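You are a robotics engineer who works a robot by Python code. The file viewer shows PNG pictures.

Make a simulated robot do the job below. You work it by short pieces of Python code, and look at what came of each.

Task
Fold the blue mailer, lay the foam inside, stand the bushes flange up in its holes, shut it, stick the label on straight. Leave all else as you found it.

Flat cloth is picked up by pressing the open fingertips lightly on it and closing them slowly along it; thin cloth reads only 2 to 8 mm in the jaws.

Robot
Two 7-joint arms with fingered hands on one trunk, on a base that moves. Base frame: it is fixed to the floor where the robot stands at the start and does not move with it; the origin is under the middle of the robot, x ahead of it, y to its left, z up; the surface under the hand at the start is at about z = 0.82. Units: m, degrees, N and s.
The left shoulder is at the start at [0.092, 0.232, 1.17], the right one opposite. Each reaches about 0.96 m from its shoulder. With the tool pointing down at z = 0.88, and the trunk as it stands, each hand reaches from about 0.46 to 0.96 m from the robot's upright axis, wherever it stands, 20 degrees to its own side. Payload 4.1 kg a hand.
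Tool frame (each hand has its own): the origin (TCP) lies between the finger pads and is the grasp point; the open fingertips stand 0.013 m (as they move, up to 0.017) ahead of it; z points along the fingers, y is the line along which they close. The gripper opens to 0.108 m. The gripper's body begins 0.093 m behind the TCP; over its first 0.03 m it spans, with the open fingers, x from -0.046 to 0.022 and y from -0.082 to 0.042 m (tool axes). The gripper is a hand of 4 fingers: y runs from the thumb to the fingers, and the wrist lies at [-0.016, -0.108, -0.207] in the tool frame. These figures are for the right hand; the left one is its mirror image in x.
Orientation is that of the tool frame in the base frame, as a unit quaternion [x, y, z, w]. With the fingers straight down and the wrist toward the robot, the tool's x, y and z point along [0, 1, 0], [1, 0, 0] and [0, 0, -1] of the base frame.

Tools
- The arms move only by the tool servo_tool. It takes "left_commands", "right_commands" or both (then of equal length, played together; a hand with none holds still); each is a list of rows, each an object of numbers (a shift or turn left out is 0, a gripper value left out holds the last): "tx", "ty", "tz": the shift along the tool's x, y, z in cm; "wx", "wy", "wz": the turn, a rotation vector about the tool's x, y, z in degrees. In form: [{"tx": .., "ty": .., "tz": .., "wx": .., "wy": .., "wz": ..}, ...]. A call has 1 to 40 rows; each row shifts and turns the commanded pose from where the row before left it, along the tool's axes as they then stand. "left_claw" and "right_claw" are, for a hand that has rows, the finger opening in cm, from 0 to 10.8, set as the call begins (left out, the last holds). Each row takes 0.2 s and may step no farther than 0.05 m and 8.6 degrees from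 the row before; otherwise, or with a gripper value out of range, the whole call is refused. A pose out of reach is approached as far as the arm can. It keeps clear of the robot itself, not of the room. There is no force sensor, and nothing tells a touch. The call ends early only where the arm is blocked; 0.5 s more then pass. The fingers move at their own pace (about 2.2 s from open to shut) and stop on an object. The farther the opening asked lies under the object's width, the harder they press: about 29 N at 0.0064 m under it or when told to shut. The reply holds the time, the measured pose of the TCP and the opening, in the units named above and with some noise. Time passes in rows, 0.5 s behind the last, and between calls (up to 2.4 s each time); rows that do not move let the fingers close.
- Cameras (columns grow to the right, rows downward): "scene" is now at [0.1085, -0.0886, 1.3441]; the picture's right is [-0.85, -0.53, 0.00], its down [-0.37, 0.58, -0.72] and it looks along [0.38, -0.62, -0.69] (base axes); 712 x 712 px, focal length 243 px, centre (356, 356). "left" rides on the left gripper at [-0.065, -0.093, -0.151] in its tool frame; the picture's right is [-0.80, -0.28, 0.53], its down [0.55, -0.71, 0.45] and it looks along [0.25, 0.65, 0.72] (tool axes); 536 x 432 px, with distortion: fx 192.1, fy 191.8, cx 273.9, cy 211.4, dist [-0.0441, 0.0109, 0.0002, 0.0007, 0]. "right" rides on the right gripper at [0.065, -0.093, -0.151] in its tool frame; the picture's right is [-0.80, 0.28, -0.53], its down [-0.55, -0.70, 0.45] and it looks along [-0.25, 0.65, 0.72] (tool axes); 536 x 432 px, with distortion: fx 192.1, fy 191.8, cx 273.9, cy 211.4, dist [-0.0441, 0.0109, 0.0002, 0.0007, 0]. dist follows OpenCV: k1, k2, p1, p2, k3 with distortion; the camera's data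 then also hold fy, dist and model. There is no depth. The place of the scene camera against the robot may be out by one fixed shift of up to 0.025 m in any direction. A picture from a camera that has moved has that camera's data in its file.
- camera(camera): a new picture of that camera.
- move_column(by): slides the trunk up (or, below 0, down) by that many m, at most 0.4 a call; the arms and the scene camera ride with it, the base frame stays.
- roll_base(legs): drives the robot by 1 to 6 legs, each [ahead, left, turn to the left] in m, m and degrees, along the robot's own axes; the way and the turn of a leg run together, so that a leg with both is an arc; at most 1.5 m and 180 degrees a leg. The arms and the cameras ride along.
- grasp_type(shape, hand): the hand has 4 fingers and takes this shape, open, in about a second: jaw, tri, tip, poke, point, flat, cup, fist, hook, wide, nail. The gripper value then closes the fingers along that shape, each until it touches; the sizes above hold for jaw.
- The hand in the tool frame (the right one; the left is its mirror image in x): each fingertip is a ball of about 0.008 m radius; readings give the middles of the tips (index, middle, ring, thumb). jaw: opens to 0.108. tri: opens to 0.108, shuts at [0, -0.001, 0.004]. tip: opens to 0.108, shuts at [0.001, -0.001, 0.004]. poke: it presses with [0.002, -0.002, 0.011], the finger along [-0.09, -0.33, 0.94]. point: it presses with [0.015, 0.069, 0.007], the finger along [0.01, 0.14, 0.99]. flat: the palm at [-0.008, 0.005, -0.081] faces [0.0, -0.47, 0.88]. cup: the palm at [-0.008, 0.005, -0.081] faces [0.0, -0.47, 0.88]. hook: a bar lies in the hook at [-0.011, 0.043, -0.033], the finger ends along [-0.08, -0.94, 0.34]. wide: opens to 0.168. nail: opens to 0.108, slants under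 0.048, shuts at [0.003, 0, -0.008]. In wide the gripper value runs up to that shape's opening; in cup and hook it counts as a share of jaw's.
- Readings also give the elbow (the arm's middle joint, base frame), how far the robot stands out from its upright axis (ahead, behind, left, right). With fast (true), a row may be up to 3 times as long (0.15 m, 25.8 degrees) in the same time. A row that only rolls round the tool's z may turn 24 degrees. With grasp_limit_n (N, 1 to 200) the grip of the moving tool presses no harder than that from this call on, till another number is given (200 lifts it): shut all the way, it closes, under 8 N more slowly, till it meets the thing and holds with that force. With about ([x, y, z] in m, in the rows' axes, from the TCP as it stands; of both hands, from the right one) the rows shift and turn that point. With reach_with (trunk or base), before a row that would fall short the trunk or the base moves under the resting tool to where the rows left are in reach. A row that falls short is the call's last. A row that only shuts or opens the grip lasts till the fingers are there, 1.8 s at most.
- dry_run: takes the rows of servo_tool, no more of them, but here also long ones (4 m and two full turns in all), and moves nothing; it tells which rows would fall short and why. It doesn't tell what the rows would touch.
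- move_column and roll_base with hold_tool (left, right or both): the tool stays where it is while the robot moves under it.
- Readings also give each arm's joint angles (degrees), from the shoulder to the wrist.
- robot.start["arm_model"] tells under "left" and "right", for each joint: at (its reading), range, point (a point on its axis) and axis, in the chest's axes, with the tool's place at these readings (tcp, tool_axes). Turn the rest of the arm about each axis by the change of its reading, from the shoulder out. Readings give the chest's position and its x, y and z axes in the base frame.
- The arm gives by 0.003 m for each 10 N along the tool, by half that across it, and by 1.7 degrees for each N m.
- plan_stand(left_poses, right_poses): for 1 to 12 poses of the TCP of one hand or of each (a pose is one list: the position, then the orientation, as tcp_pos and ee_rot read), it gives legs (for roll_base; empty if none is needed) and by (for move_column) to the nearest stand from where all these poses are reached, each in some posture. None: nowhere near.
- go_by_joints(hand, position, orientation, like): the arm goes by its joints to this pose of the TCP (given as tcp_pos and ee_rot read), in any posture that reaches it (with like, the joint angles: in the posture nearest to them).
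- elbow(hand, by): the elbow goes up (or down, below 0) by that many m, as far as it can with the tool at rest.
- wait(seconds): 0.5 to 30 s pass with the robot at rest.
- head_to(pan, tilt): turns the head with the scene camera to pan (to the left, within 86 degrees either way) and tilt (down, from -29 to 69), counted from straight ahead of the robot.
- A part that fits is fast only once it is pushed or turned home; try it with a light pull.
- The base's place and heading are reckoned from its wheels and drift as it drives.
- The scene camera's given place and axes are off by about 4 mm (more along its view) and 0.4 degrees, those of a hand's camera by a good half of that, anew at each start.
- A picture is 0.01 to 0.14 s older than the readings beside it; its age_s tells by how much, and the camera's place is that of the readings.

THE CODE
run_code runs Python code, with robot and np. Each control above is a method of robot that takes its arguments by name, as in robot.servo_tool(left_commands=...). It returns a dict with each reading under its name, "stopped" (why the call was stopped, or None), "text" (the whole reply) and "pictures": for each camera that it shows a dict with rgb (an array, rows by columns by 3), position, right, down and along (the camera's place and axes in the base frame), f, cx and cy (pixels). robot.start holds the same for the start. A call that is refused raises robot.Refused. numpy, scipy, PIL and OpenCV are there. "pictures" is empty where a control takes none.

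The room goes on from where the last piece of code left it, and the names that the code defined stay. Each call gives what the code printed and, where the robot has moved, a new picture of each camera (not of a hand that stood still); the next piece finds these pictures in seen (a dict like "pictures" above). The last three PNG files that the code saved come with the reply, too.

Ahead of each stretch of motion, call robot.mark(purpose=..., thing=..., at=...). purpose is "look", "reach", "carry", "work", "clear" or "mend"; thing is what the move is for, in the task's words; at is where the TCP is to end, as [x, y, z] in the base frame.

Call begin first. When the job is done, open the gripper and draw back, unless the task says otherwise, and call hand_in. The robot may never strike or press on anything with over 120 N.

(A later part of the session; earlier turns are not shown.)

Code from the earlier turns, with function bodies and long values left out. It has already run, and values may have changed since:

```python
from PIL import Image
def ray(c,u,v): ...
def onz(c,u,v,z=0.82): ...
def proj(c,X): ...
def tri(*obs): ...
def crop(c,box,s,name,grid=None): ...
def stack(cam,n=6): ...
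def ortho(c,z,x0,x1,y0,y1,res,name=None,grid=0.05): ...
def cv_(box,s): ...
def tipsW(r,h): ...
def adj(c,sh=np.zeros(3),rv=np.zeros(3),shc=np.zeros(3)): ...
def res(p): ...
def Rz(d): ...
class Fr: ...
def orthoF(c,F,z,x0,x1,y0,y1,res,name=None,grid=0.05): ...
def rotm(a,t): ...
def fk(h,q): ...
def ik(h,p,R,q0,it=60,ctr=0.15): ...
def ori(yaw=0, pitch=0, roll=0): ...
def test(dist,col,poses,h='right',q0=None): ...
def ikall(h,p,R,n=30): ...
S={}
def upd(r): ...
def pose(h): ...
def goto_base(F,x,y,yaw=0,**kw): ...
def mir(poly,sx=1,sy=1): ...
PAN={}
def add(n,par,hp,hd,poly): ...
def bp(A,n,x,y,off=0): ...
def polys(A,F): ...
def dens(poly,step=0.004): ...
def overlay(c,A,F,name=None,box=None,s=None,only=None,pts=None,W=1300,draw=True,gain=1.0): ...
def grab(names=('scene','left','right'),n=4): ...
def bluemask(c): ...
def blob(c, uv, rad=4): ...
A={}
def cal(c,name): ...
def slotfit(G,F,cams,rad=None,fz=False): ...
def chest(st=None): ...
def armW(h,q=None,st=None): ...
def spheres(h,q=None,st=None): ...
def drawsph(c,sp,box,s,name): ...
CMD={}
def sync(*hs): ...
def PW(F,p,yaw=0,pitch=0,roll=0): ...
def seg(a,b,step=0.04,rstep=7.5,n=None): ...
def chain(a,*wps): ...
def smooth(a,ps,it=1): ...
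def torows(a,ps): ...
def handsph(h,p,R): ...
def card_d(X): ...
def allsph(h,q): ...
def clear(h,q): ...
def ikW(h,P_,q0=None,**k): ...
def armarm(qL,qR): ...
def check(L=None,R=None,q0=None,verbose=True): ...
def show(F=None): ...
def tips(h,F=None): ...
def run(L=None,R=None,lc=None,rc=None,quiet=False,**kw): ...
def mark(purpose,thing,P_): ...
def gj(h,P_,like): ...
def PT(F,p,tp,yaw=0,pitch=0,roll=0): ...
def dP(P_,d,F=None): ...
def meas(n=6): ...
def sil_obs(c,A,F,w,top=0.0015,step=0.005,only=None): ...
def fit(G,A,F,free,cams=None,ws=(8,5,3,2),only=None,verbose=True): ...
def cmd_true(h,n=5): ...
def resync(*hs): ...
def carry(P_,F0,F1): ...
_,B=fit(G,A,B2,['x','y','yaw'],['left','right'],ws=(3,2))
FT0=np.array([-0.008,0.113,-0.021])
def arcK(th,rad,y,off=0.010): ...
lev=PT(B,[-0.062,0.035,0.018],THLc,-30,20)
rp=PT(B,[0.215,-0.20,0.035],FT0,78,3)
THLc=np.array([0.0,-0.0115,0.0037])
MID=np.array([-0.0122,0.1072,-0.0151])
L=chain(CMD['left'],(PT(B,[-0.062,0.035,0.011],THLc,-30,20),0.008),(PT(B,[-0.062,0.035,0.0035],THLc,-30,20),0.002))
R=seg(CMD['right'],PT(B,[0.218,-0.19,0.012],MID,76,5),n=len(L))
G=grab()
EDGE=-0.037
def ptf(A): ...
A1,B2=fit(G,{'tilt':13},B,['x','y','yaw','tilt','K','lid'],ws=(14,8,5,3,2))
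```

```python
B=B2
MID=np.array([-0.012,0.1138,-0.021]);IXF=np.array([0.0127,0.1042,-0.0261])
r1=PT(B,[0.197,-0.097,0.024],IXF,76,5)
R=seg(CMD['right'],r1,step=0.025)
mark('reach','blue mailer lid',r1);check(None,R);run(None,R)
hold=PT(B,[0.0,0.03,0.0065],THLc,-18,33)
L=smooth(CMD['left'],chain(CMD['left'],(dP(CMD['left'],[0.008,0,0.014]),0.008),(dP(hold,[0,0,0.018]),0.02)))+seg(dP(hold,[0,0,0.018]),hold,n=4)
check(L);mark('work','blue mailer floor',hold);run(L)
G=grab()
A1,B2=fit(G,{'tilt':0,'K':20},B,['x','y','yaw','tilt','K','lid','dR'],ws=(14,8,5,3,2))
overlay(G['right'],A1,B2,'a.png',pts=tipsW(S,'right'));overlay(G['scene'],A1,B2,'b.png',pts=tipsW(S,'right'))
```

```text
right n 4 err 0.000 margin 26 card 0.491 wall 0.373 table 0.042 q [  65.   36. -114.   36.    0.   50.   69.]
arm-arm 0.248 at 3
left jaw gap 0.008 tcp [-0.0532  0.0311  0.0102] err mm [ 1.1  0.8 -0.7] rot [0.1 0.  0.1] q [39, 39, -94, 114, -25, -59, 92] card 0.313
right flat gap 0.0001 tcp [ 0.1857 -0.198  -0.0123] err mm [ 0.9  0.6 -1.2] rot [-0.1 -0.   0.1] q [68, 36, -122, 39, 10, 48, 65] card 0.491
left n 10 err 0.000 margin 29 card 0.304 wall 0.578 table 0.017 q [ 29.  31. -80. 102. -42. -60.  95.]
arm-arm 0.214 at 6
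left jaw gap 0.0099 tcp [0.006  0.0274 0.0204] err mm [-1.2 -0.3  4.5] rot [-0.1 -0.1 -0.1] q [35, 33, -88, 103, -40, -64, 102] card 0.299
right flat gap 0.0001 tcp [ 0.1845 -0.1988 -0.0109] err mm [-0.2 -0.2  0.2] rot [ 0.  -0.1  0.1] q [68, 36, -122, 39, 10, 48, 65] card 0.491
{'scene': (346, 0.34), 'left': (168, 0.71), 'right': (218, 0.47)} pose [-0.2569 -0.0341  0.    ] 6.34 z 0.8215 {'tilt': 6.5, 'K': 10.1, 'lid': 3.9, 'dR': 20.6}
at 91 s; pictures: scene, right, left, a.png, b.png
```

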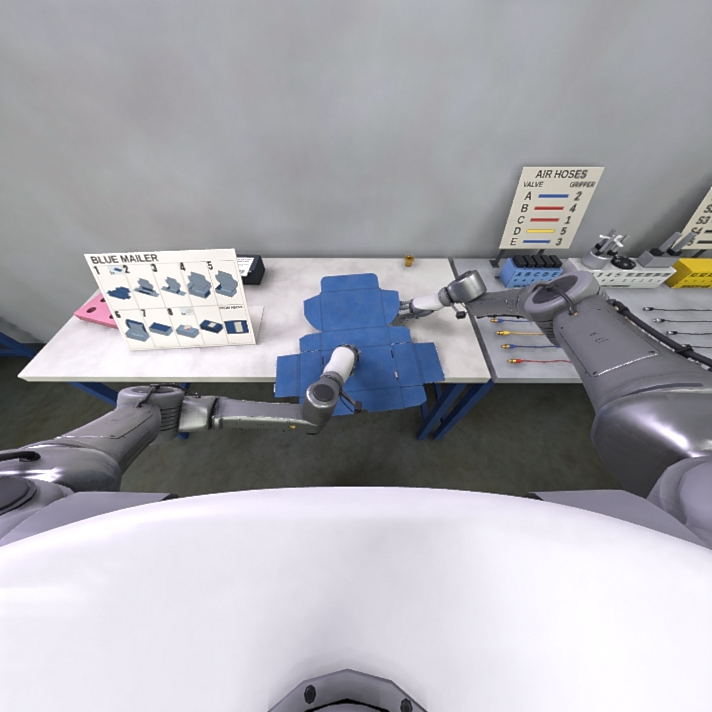

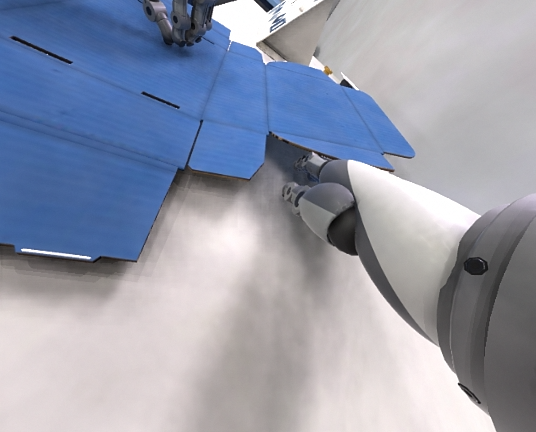

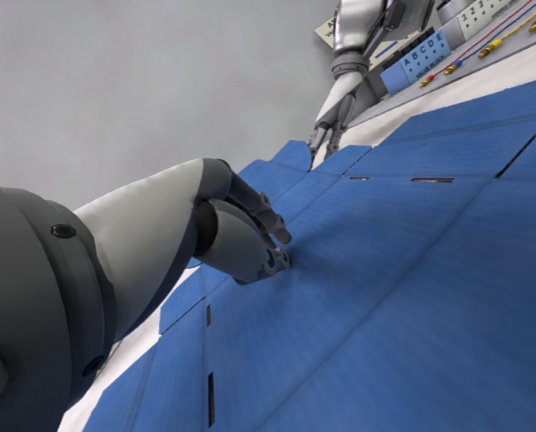

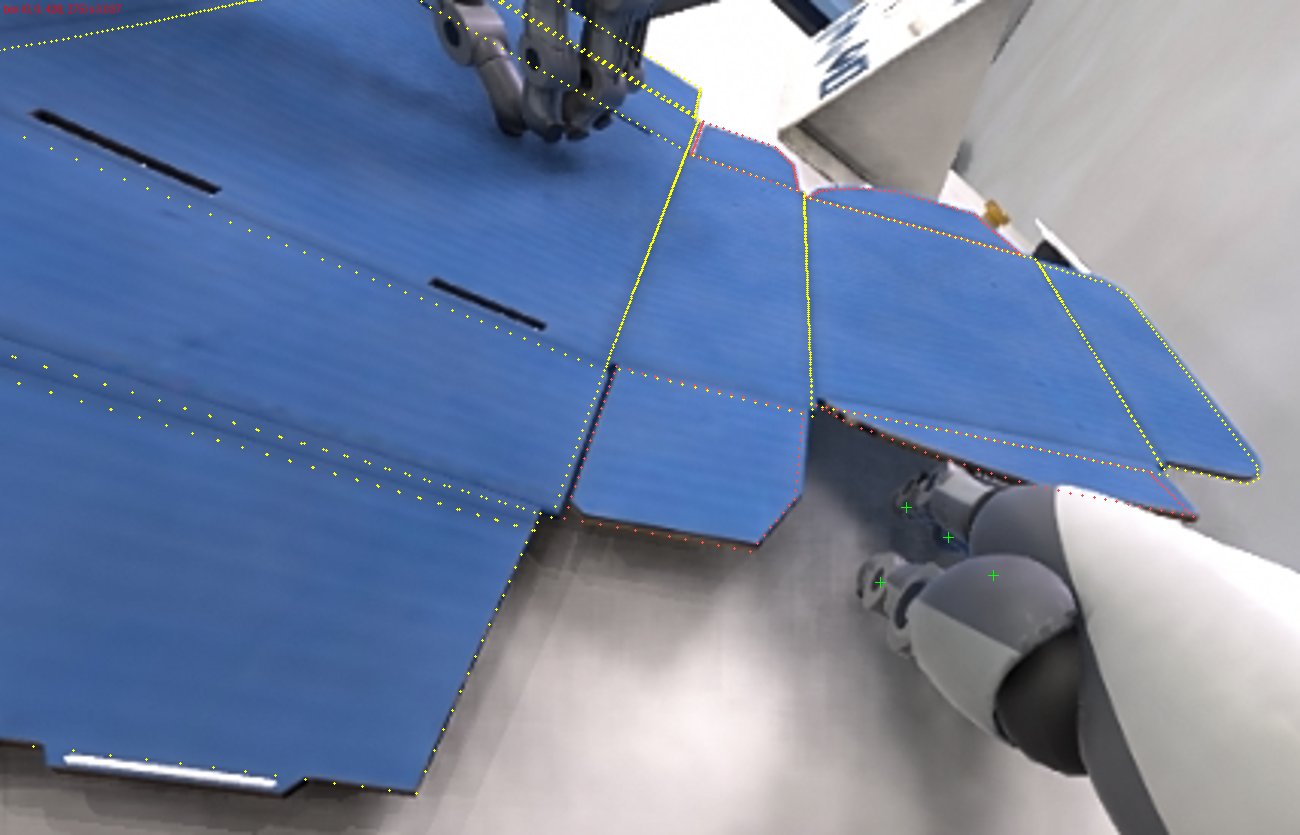

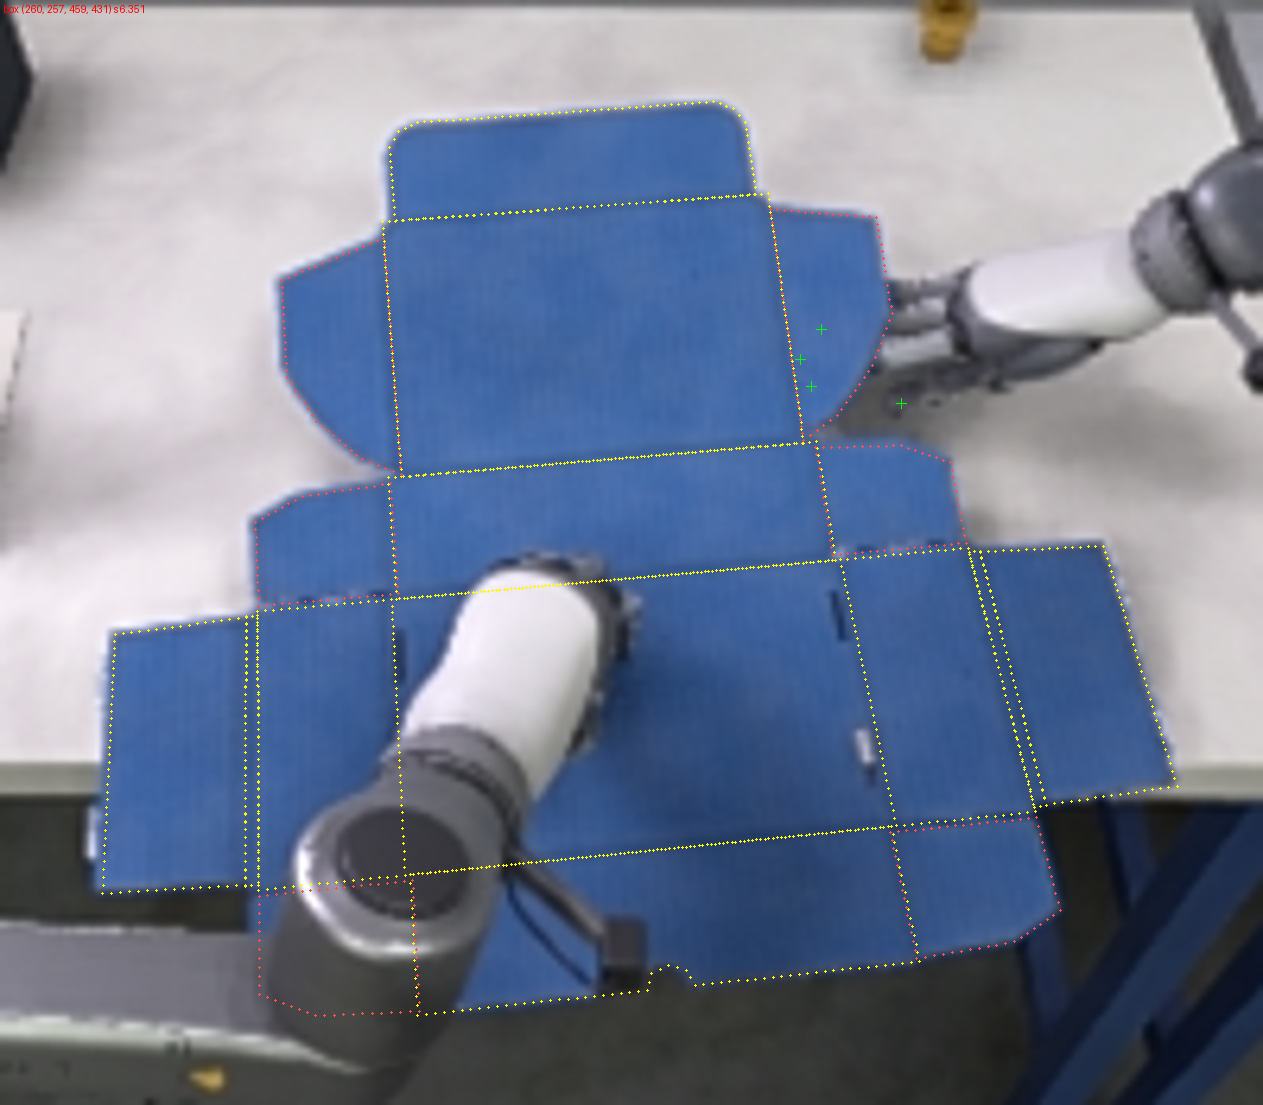

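```python
B=B2;EDGE=-0.03
h1=PT(B,[0.04,0.0,0.0058],THLc,-22,25)
L=seg(CMD['left'],h1,n=4)
mark('work','blue mailer back wall',PT(B,arcK(98,0.125,-0.085),IXF,92,5))
run(L,quiet=True)
ths=[20,28,36,44,52,60]
R=seg(CMD['right'],PT(B,arcK(ths[0],0.125,-0.095),IXF,72,5),n=3)+[PT(B,arcK(t,0.125,-0.085),IXF,72+(t-20)*0.25,5) for t in ths[1:]]
check(None,R);run(None,R)
G=grab()
A1,B2=fit(G,{'tilt':0,'K':62,'lid':4,'dR':25},B,['x','y','yaw','tilt','K','lid','dR'],ws=(14,8,5,3,2))
overlay(G['right'],A1,B2,'a.png',pts=tipsW(S,'right'));overlay(G['scene'],A1,B2,'b.png',pts=tipsW(S,'right'))
```

```text
right n 8 err 0.000 margin 26 card 0.450 wall 0.373 table 0.046 q [  72.   44. -109.   52.  -13.   52.   74.]
arm-arm 0.128 at 7
left jaw gap 0.0089 tcp [ 0.0491 -0.0039  0.018 ] err mm [ 0.9 -0.6  4. ] rot [-0.  -0.3  0.2] q [41, 30, -86, 100, -24, -64, 96] card 0.282
right flat gap 0.0 tcp [ 0.1458 -0.1884  0.0698] err mm [-0.1 -1.1 -0.4] rot [ 0.3 -0.2  0.6] q [78, 44, -122, 58, 1, 47, 67] card 0.452
{'scene': (332, 0.46), 'left': (158, 0.6), 'right': (321, 0.32)} pose [-0.2565 -0.0325  0.    ] 17.59 z 0.8215 {'tilt': -0.5, 'K': 67.8, 'lid': 4.9, 'dR': 31.4}
at 95 s; pictures: scene, right, left, a.png, b.png
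```

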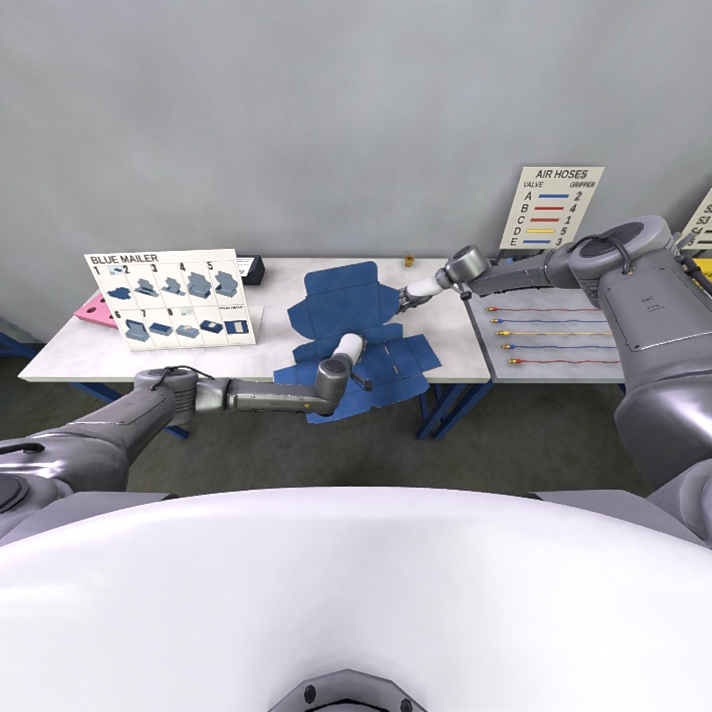

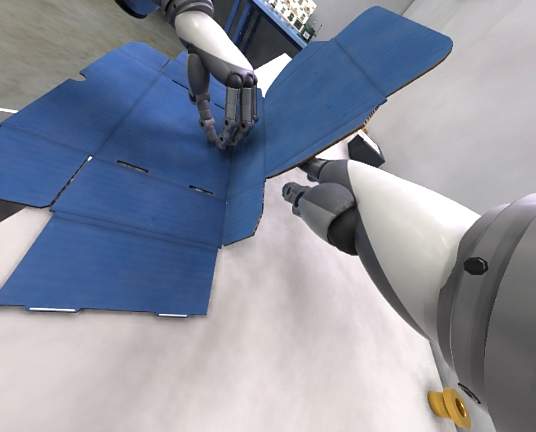

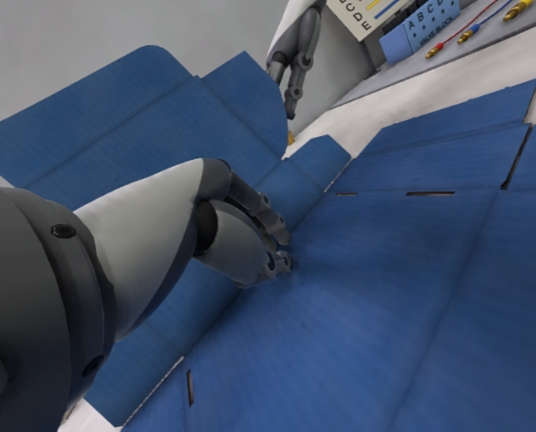

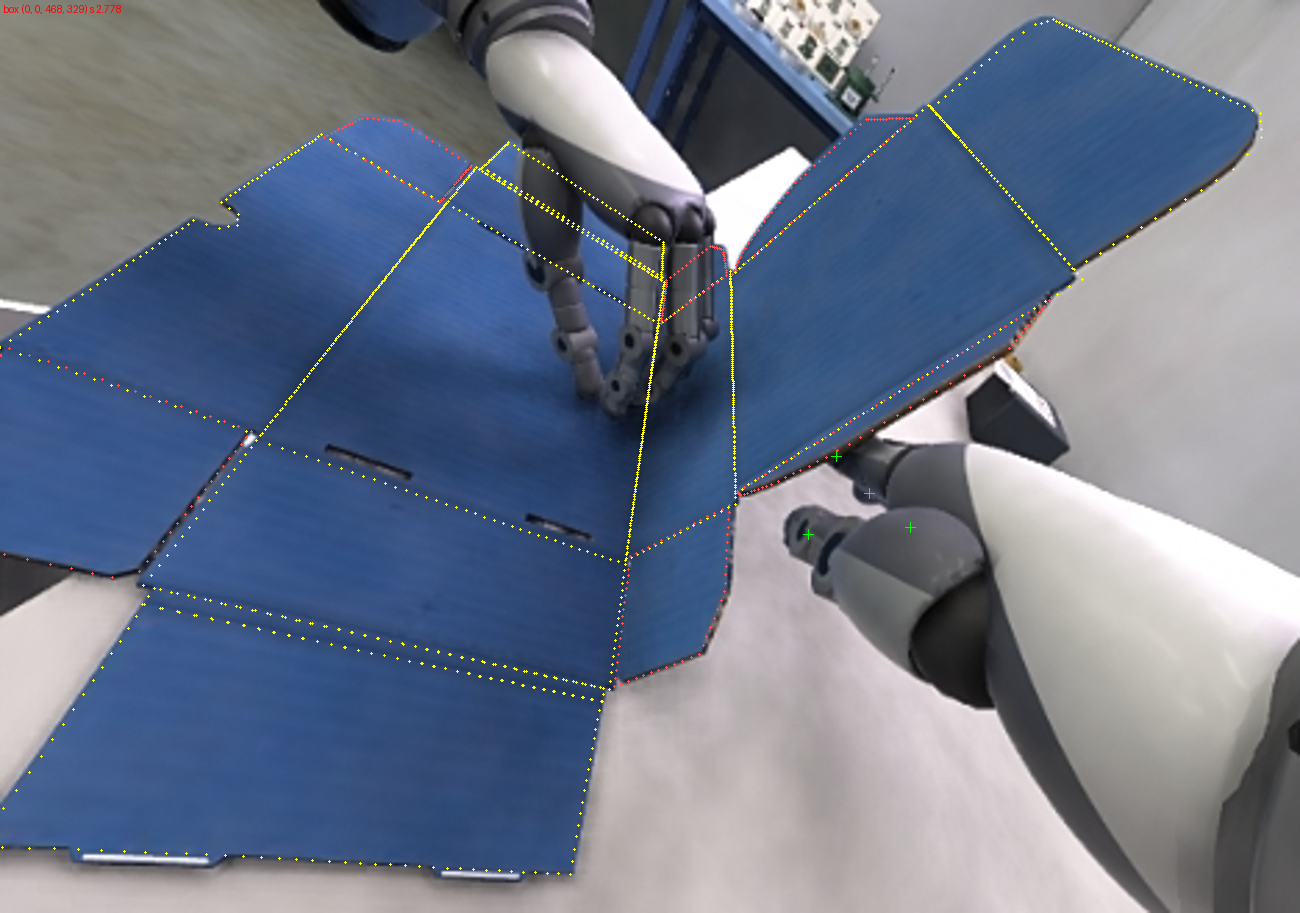

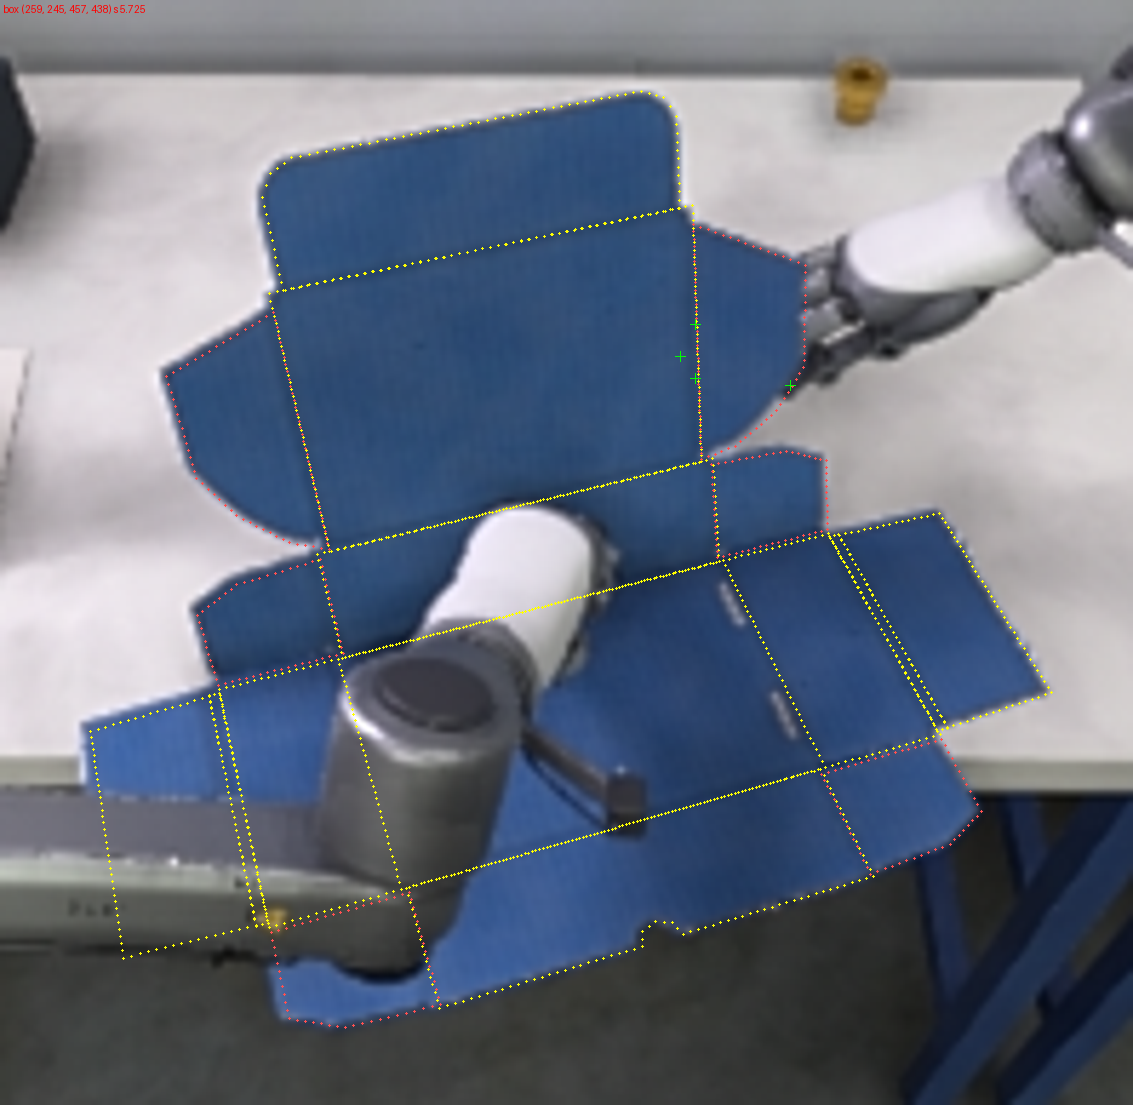

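```python
B=B2;A={k:v for k,v in A1.items() if k!='tilt'}
print(B.l(tipsW(S,'right')),tips('left'))
h1=PT(B,[0.008,-0.015,0.0058],THLc,-22,35)
L=seg(CMD['left'],h1,n=4)
Bm=Fr(*B.o,B.yaw-4)
ths=[66,74,82,90,97]
R=seg(CMD['right'],PT(Bm,arcK(ths[0],0.125,-0.088),IXF,78,5),n=2)+[PT(Bm,arcK(t,0.125,-0.085),IXF,min(88,78+(t-66)*0.5),5) for t in ths[1:]]
check(L,[CMD['right']]*3+R)
mark('work','blue mailer back wall',R[-1])
run(L,[CMD['right']]*3+R)
G=grab()
A1,B2=fit(G,{'K':98,'lid':5,'dR':25},Bm,['x','y','yaw','tilt','K','lid','dR'],ws=(14,8,5,3,2))
overlay(G['right'],A1,B2,'a.png',pts=tipsW(S,'right'));overlay(G['scene'],A1,B2,'b.png',pts=tipsW(S,'right'))
```

```text
[[ 0.1277 -0.1122  0.108 ]
 [ 0.1545 -0.1136  0.1   ]
 [ 0.1732 -0.1295  0.1042]
 [ 0.1092 -0.1629  0.1044]] [[ 0.0526 -0.0297  0.0189]
 [ 0.063  -0.0137  0.0191]
 [ 0.0707  0.0021  0.0235]
 [ 0.039  -0.0109  0.0105]]
left n 4 err 0.000 margin 38 card 0.289 wall 0.547 table 0.011 q [ 31.  21. -83.  95. -41. -77.  99.]
right n 9 err 0.000 margin 27 card 0.433 wall 0.384 table 0.124 q [  74.   47. -107.   61.  -20.   57.   70.]
arm-arm 0.117 at 8
left jaw gap 0.0098 tcp [ 0.0142 -0.0185  0.0197] err mm [-0.6 -0.8  4.3] rot [-0.2 -0.  -0.1] q [34, 22, -86, 96, -40, -79, 102] card 0.308
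right flat gap 0.0 tcp [ 0.0663 -0.1904  0.0928] err mm [-0.6  1.6  0.6] rot [-0.2  0.   0.5] q [81, 46, -122, 64, -4, 53, 62] card 0.445
{'scene': (313, 0.52), 'left': (170, 0.76), 'right': (292, 0.39)} pose [-0.2739 -0.0374  0.    ] 11.97 z 0.8215 {'K': 86.0, 'lid': 5.5, 'dR': 23.6, 'tilt': -1.3}
at 97 s; pictures: scene, right, left, a.png, b.png
```

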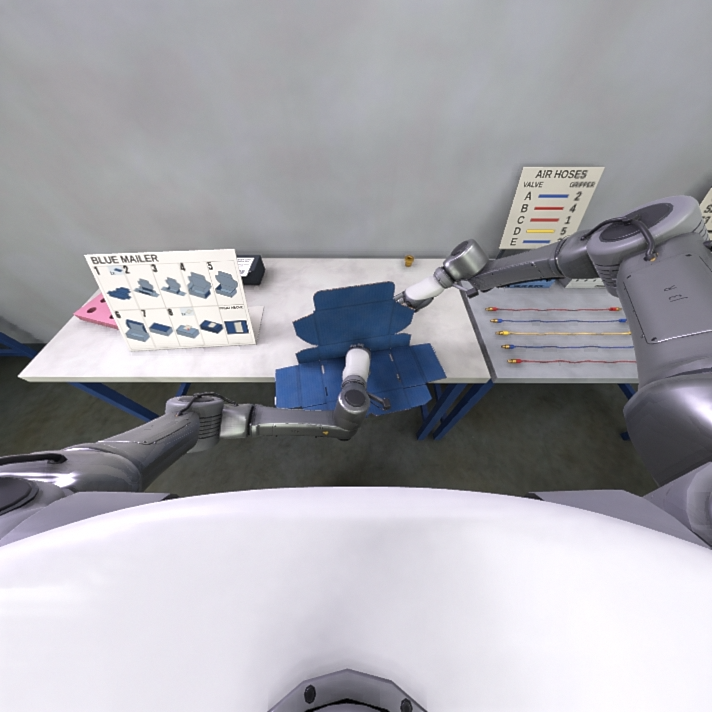

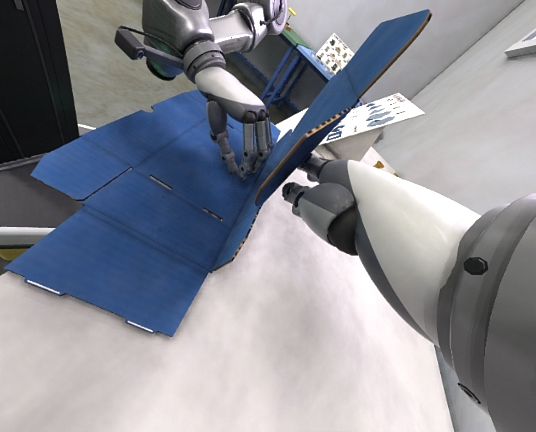

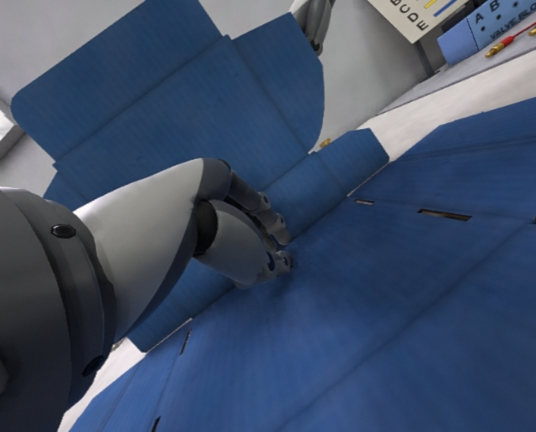

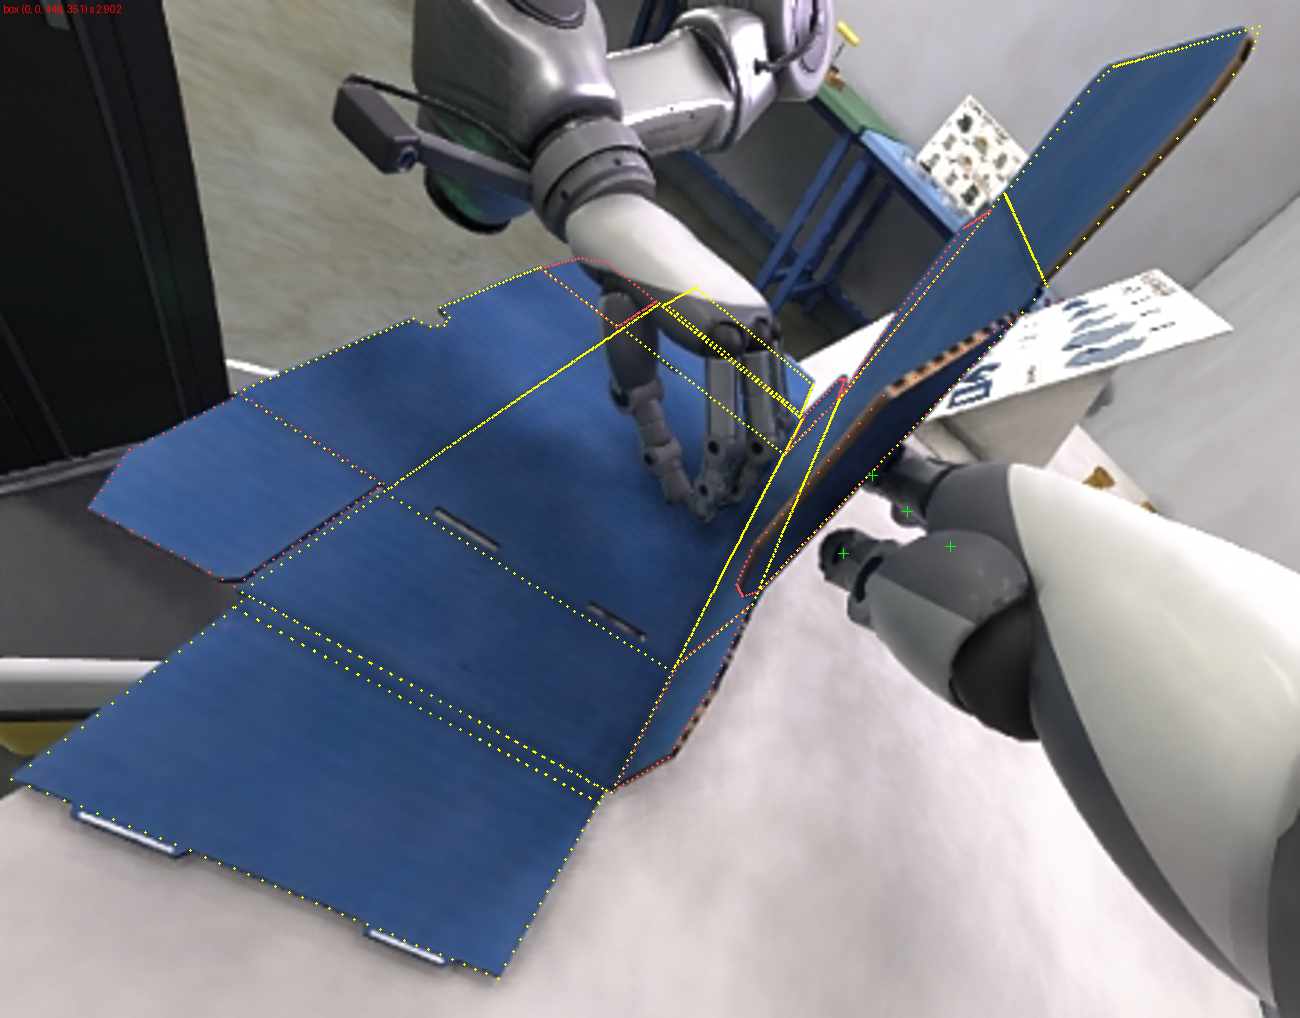

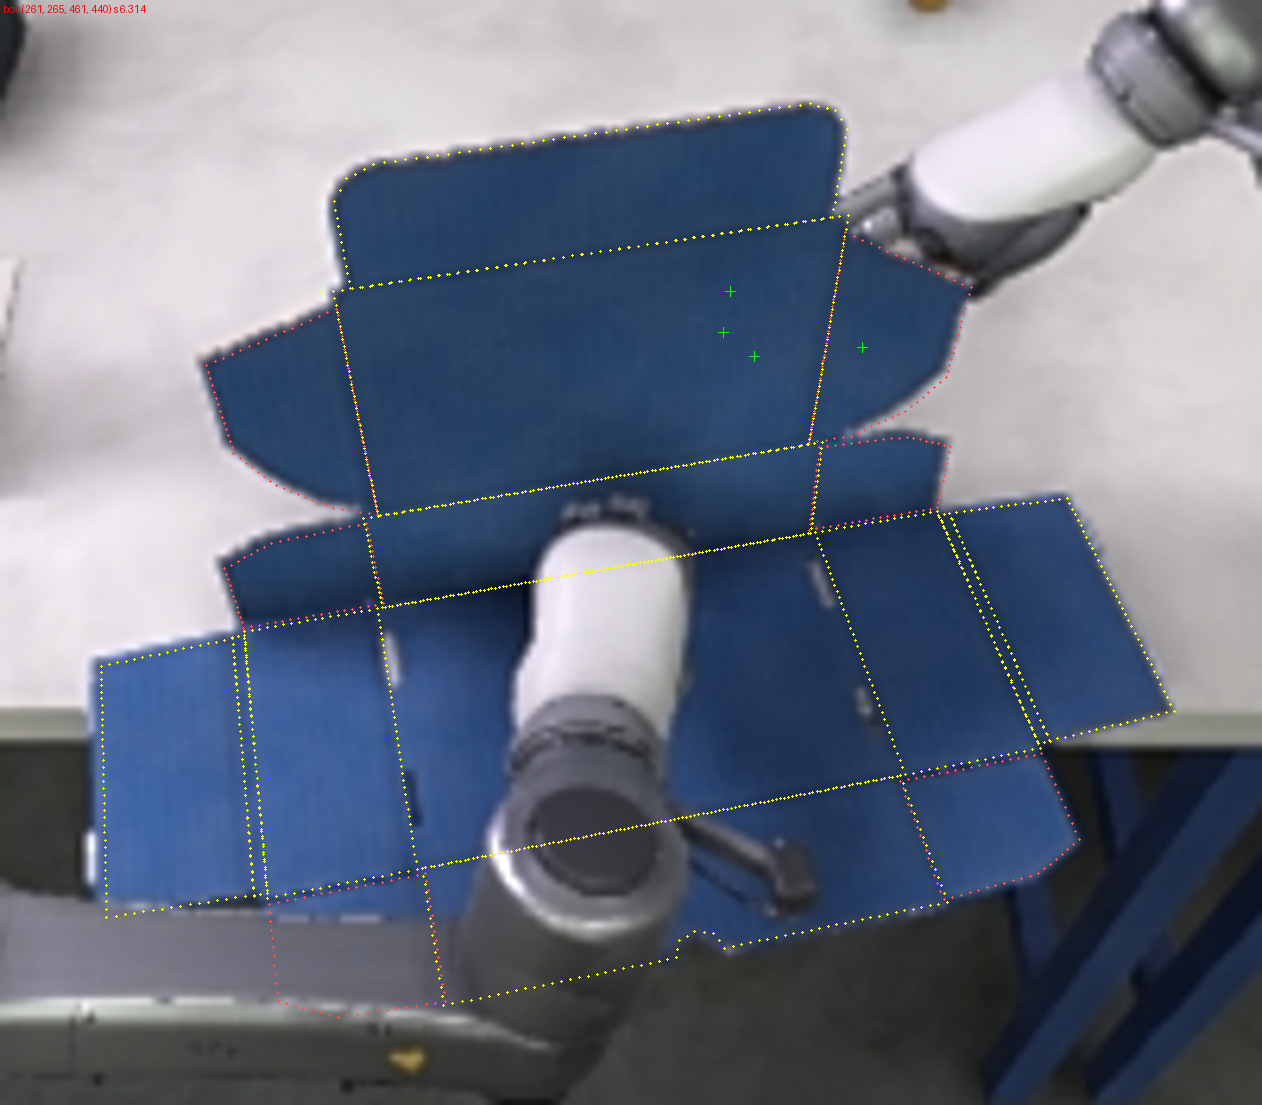

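```python
B=B2
R=seg(CMD['right'],PT(B,arcK(52,0.125,-0.075),IXF,78,5),n=5)
check(None,R)
mark('clear','blue mailer back wall',R[-1])
run(None,R)
G=grab()
A1,B2=fit(G,{'K':68,'lid':2,'dR':15},B,['x','y','yaw','tilt','K','lid','dR'],ws=(14,8,5,3,2))
overlay(G['right'],A1,B2,'a.png',pts=tipsW(S,'right'));overlay(G['scene'],A1,B2,'b.png',pts=tipsW(S,'right'))
```

```text
right n 5 err 0.000 margin 27 card 0.427 wall 0.387 table 0.114 q [  73.   40. -113.   51.   -9.   51.   72.]
arm-arm 0.121 at 0
left jaw gap 0.0095 tcp [ 0.0349 -0.0157  0.0195] err mm [ 0.4 -0.7  4.1] rot [-0.4  0.  -0.1] q [34, 22, -86, 96, -40, -79, 102] card 0.307
right flat gap 0.1036 tcp [ 0.1515 -0.1778  0.0588] err mm [-1.  -0.8 -0.5] rot [-0.1 -0.   0. ] q [77, 40, -121, 54, 1, 49, 66] card 0.427
{'scene': (332, 0.46), 'left': (180, 0.65), 'right': (269, 0.38)} pose [-0.274  -0.0369  0.    ] 12.06 z 0.8215 {'K': 60.4, 'lid': 4.1, 'dR': 25.7, 'tilt': -0.7}
at 99 s; pictures: scene, right, a.png, b.png
```

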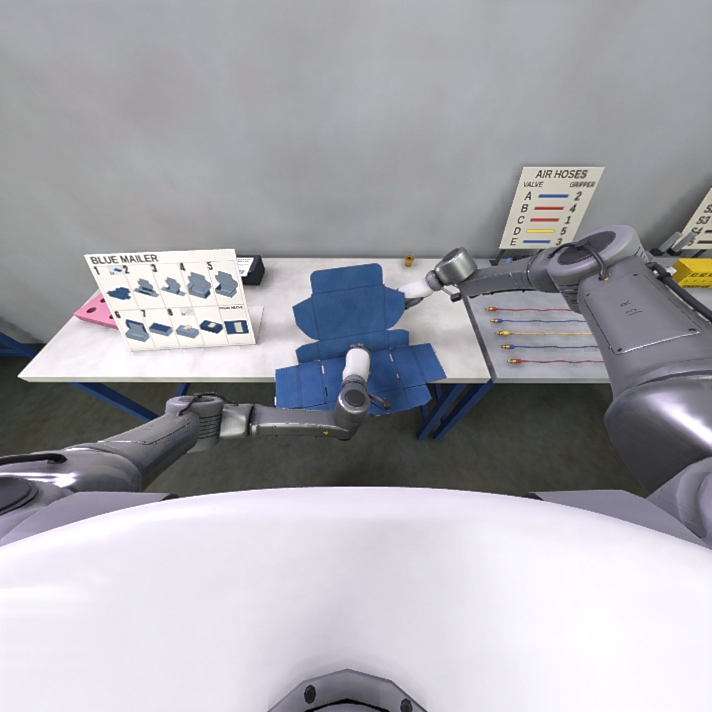

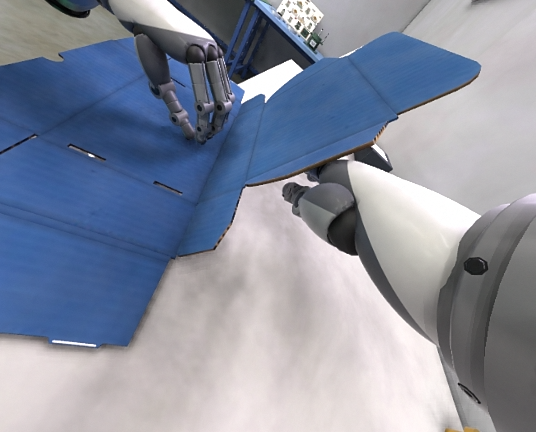

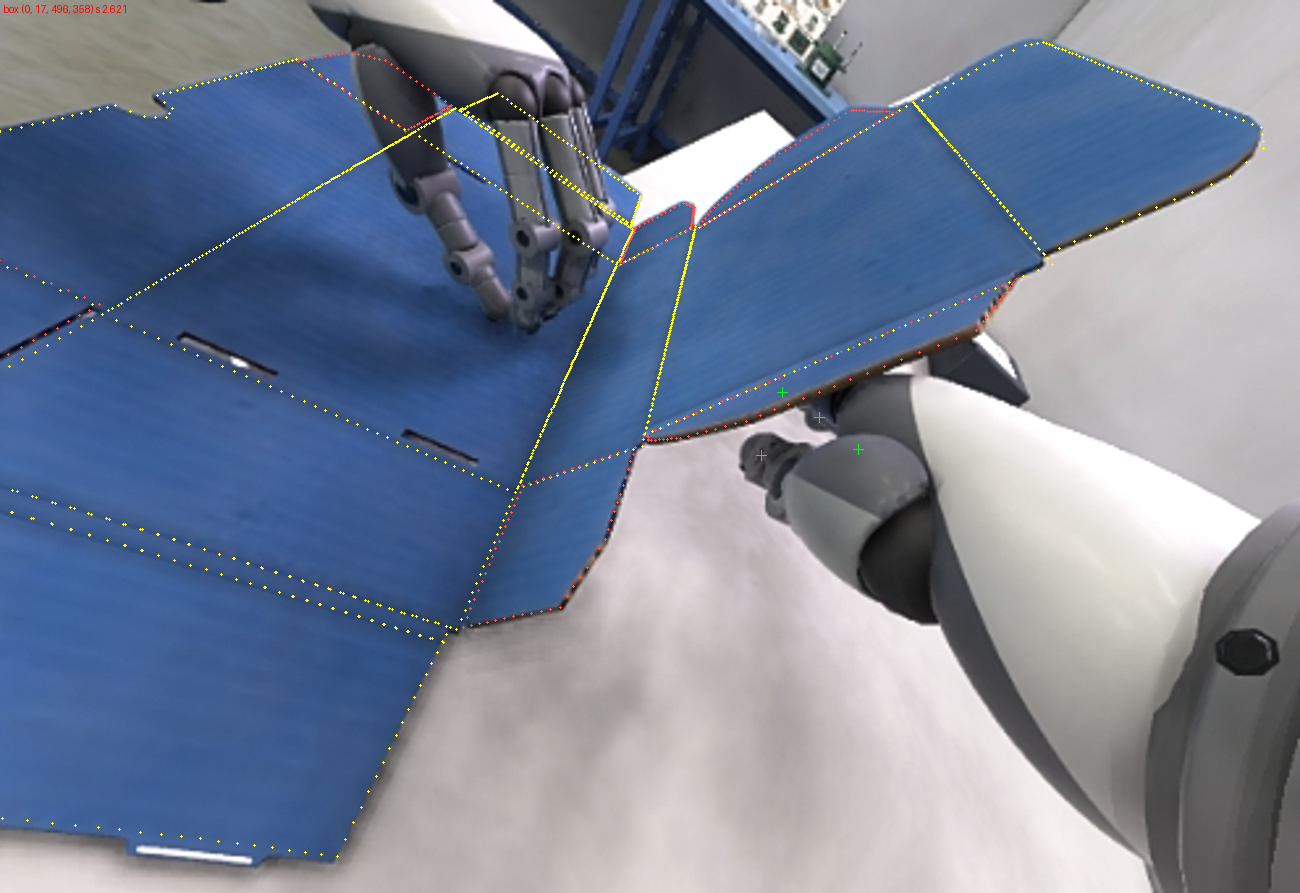

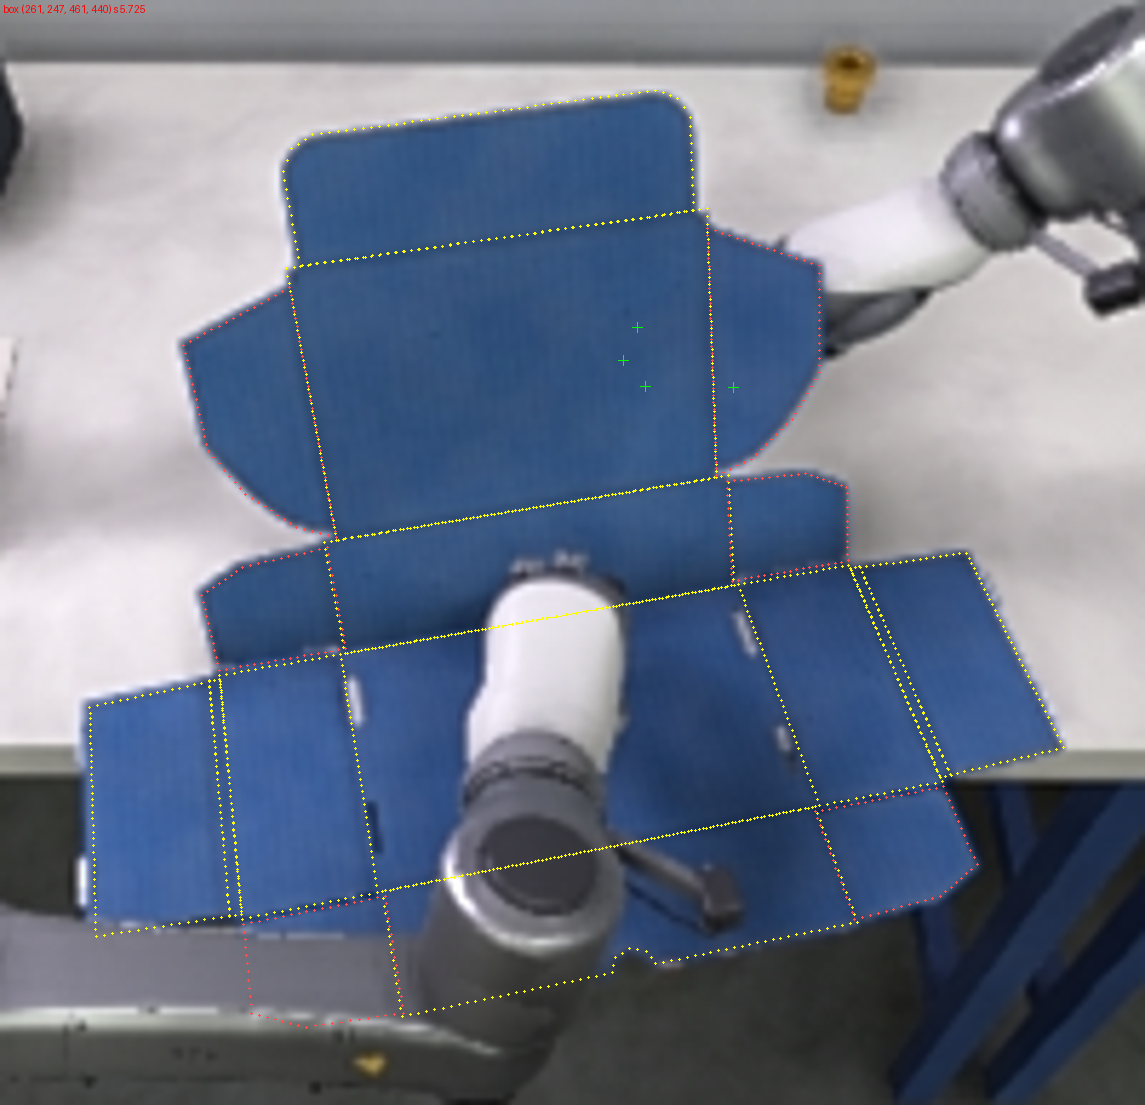

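```python
R=seg(CMD['right'],PT(B,arcK(25,0.128,-0.09),IXF,72,5),n=5)
check(None,R)
run(None,R)
G=grab()
A1,B2=fit(G,{'K':48,'lid':2,'dR':15},B,['x','y','yaw','tilt','K','lid','dR'],ws=(14,8,5,3,2))
overlay(G['right'],A1,B2,'a.png',pts=tipsW(S,'right'));overlay(G['scene'],A1,B2,'b.png',pts=tipsW(S,'right'))
```

```text
right n 5 err 0.000 margin 28 card 0.428 wall 0.374 table 0.066 q [  68.   33. -113.   35.   -5.   54.   71.]
arm-arm 0.142 at 0
left jaw gap 0.0104 tcp [ 0.0352 -0.0158  0.0196] err mm [ 0.7 -0.8  4.2] rot [-0.4  0.  -0.1] q [34, 22, -86, 96, -40, -79, 102] card 0.307
right flat gap 0.0 tcp [ 0.1768 -0.1914  0.0114] err mm [-0.5 -0.9 -0.5] rot [-0.2  0.3  0.1] q [70, 33, -122, 38, 6, 52, 67] card 0.437
{'scene': (334, 0.47), 'left': (153, 0.44), 'right': (218, 0.39)} pose [-0.2759 -0.0379  0.    ] 12.09 z 0.8215 {'K': 40.1, 'lid': 0.7, 'dR': 25.7, 'tilt': -0.5}
at 100 s; pictures: scene, right, a.png, b.png
```

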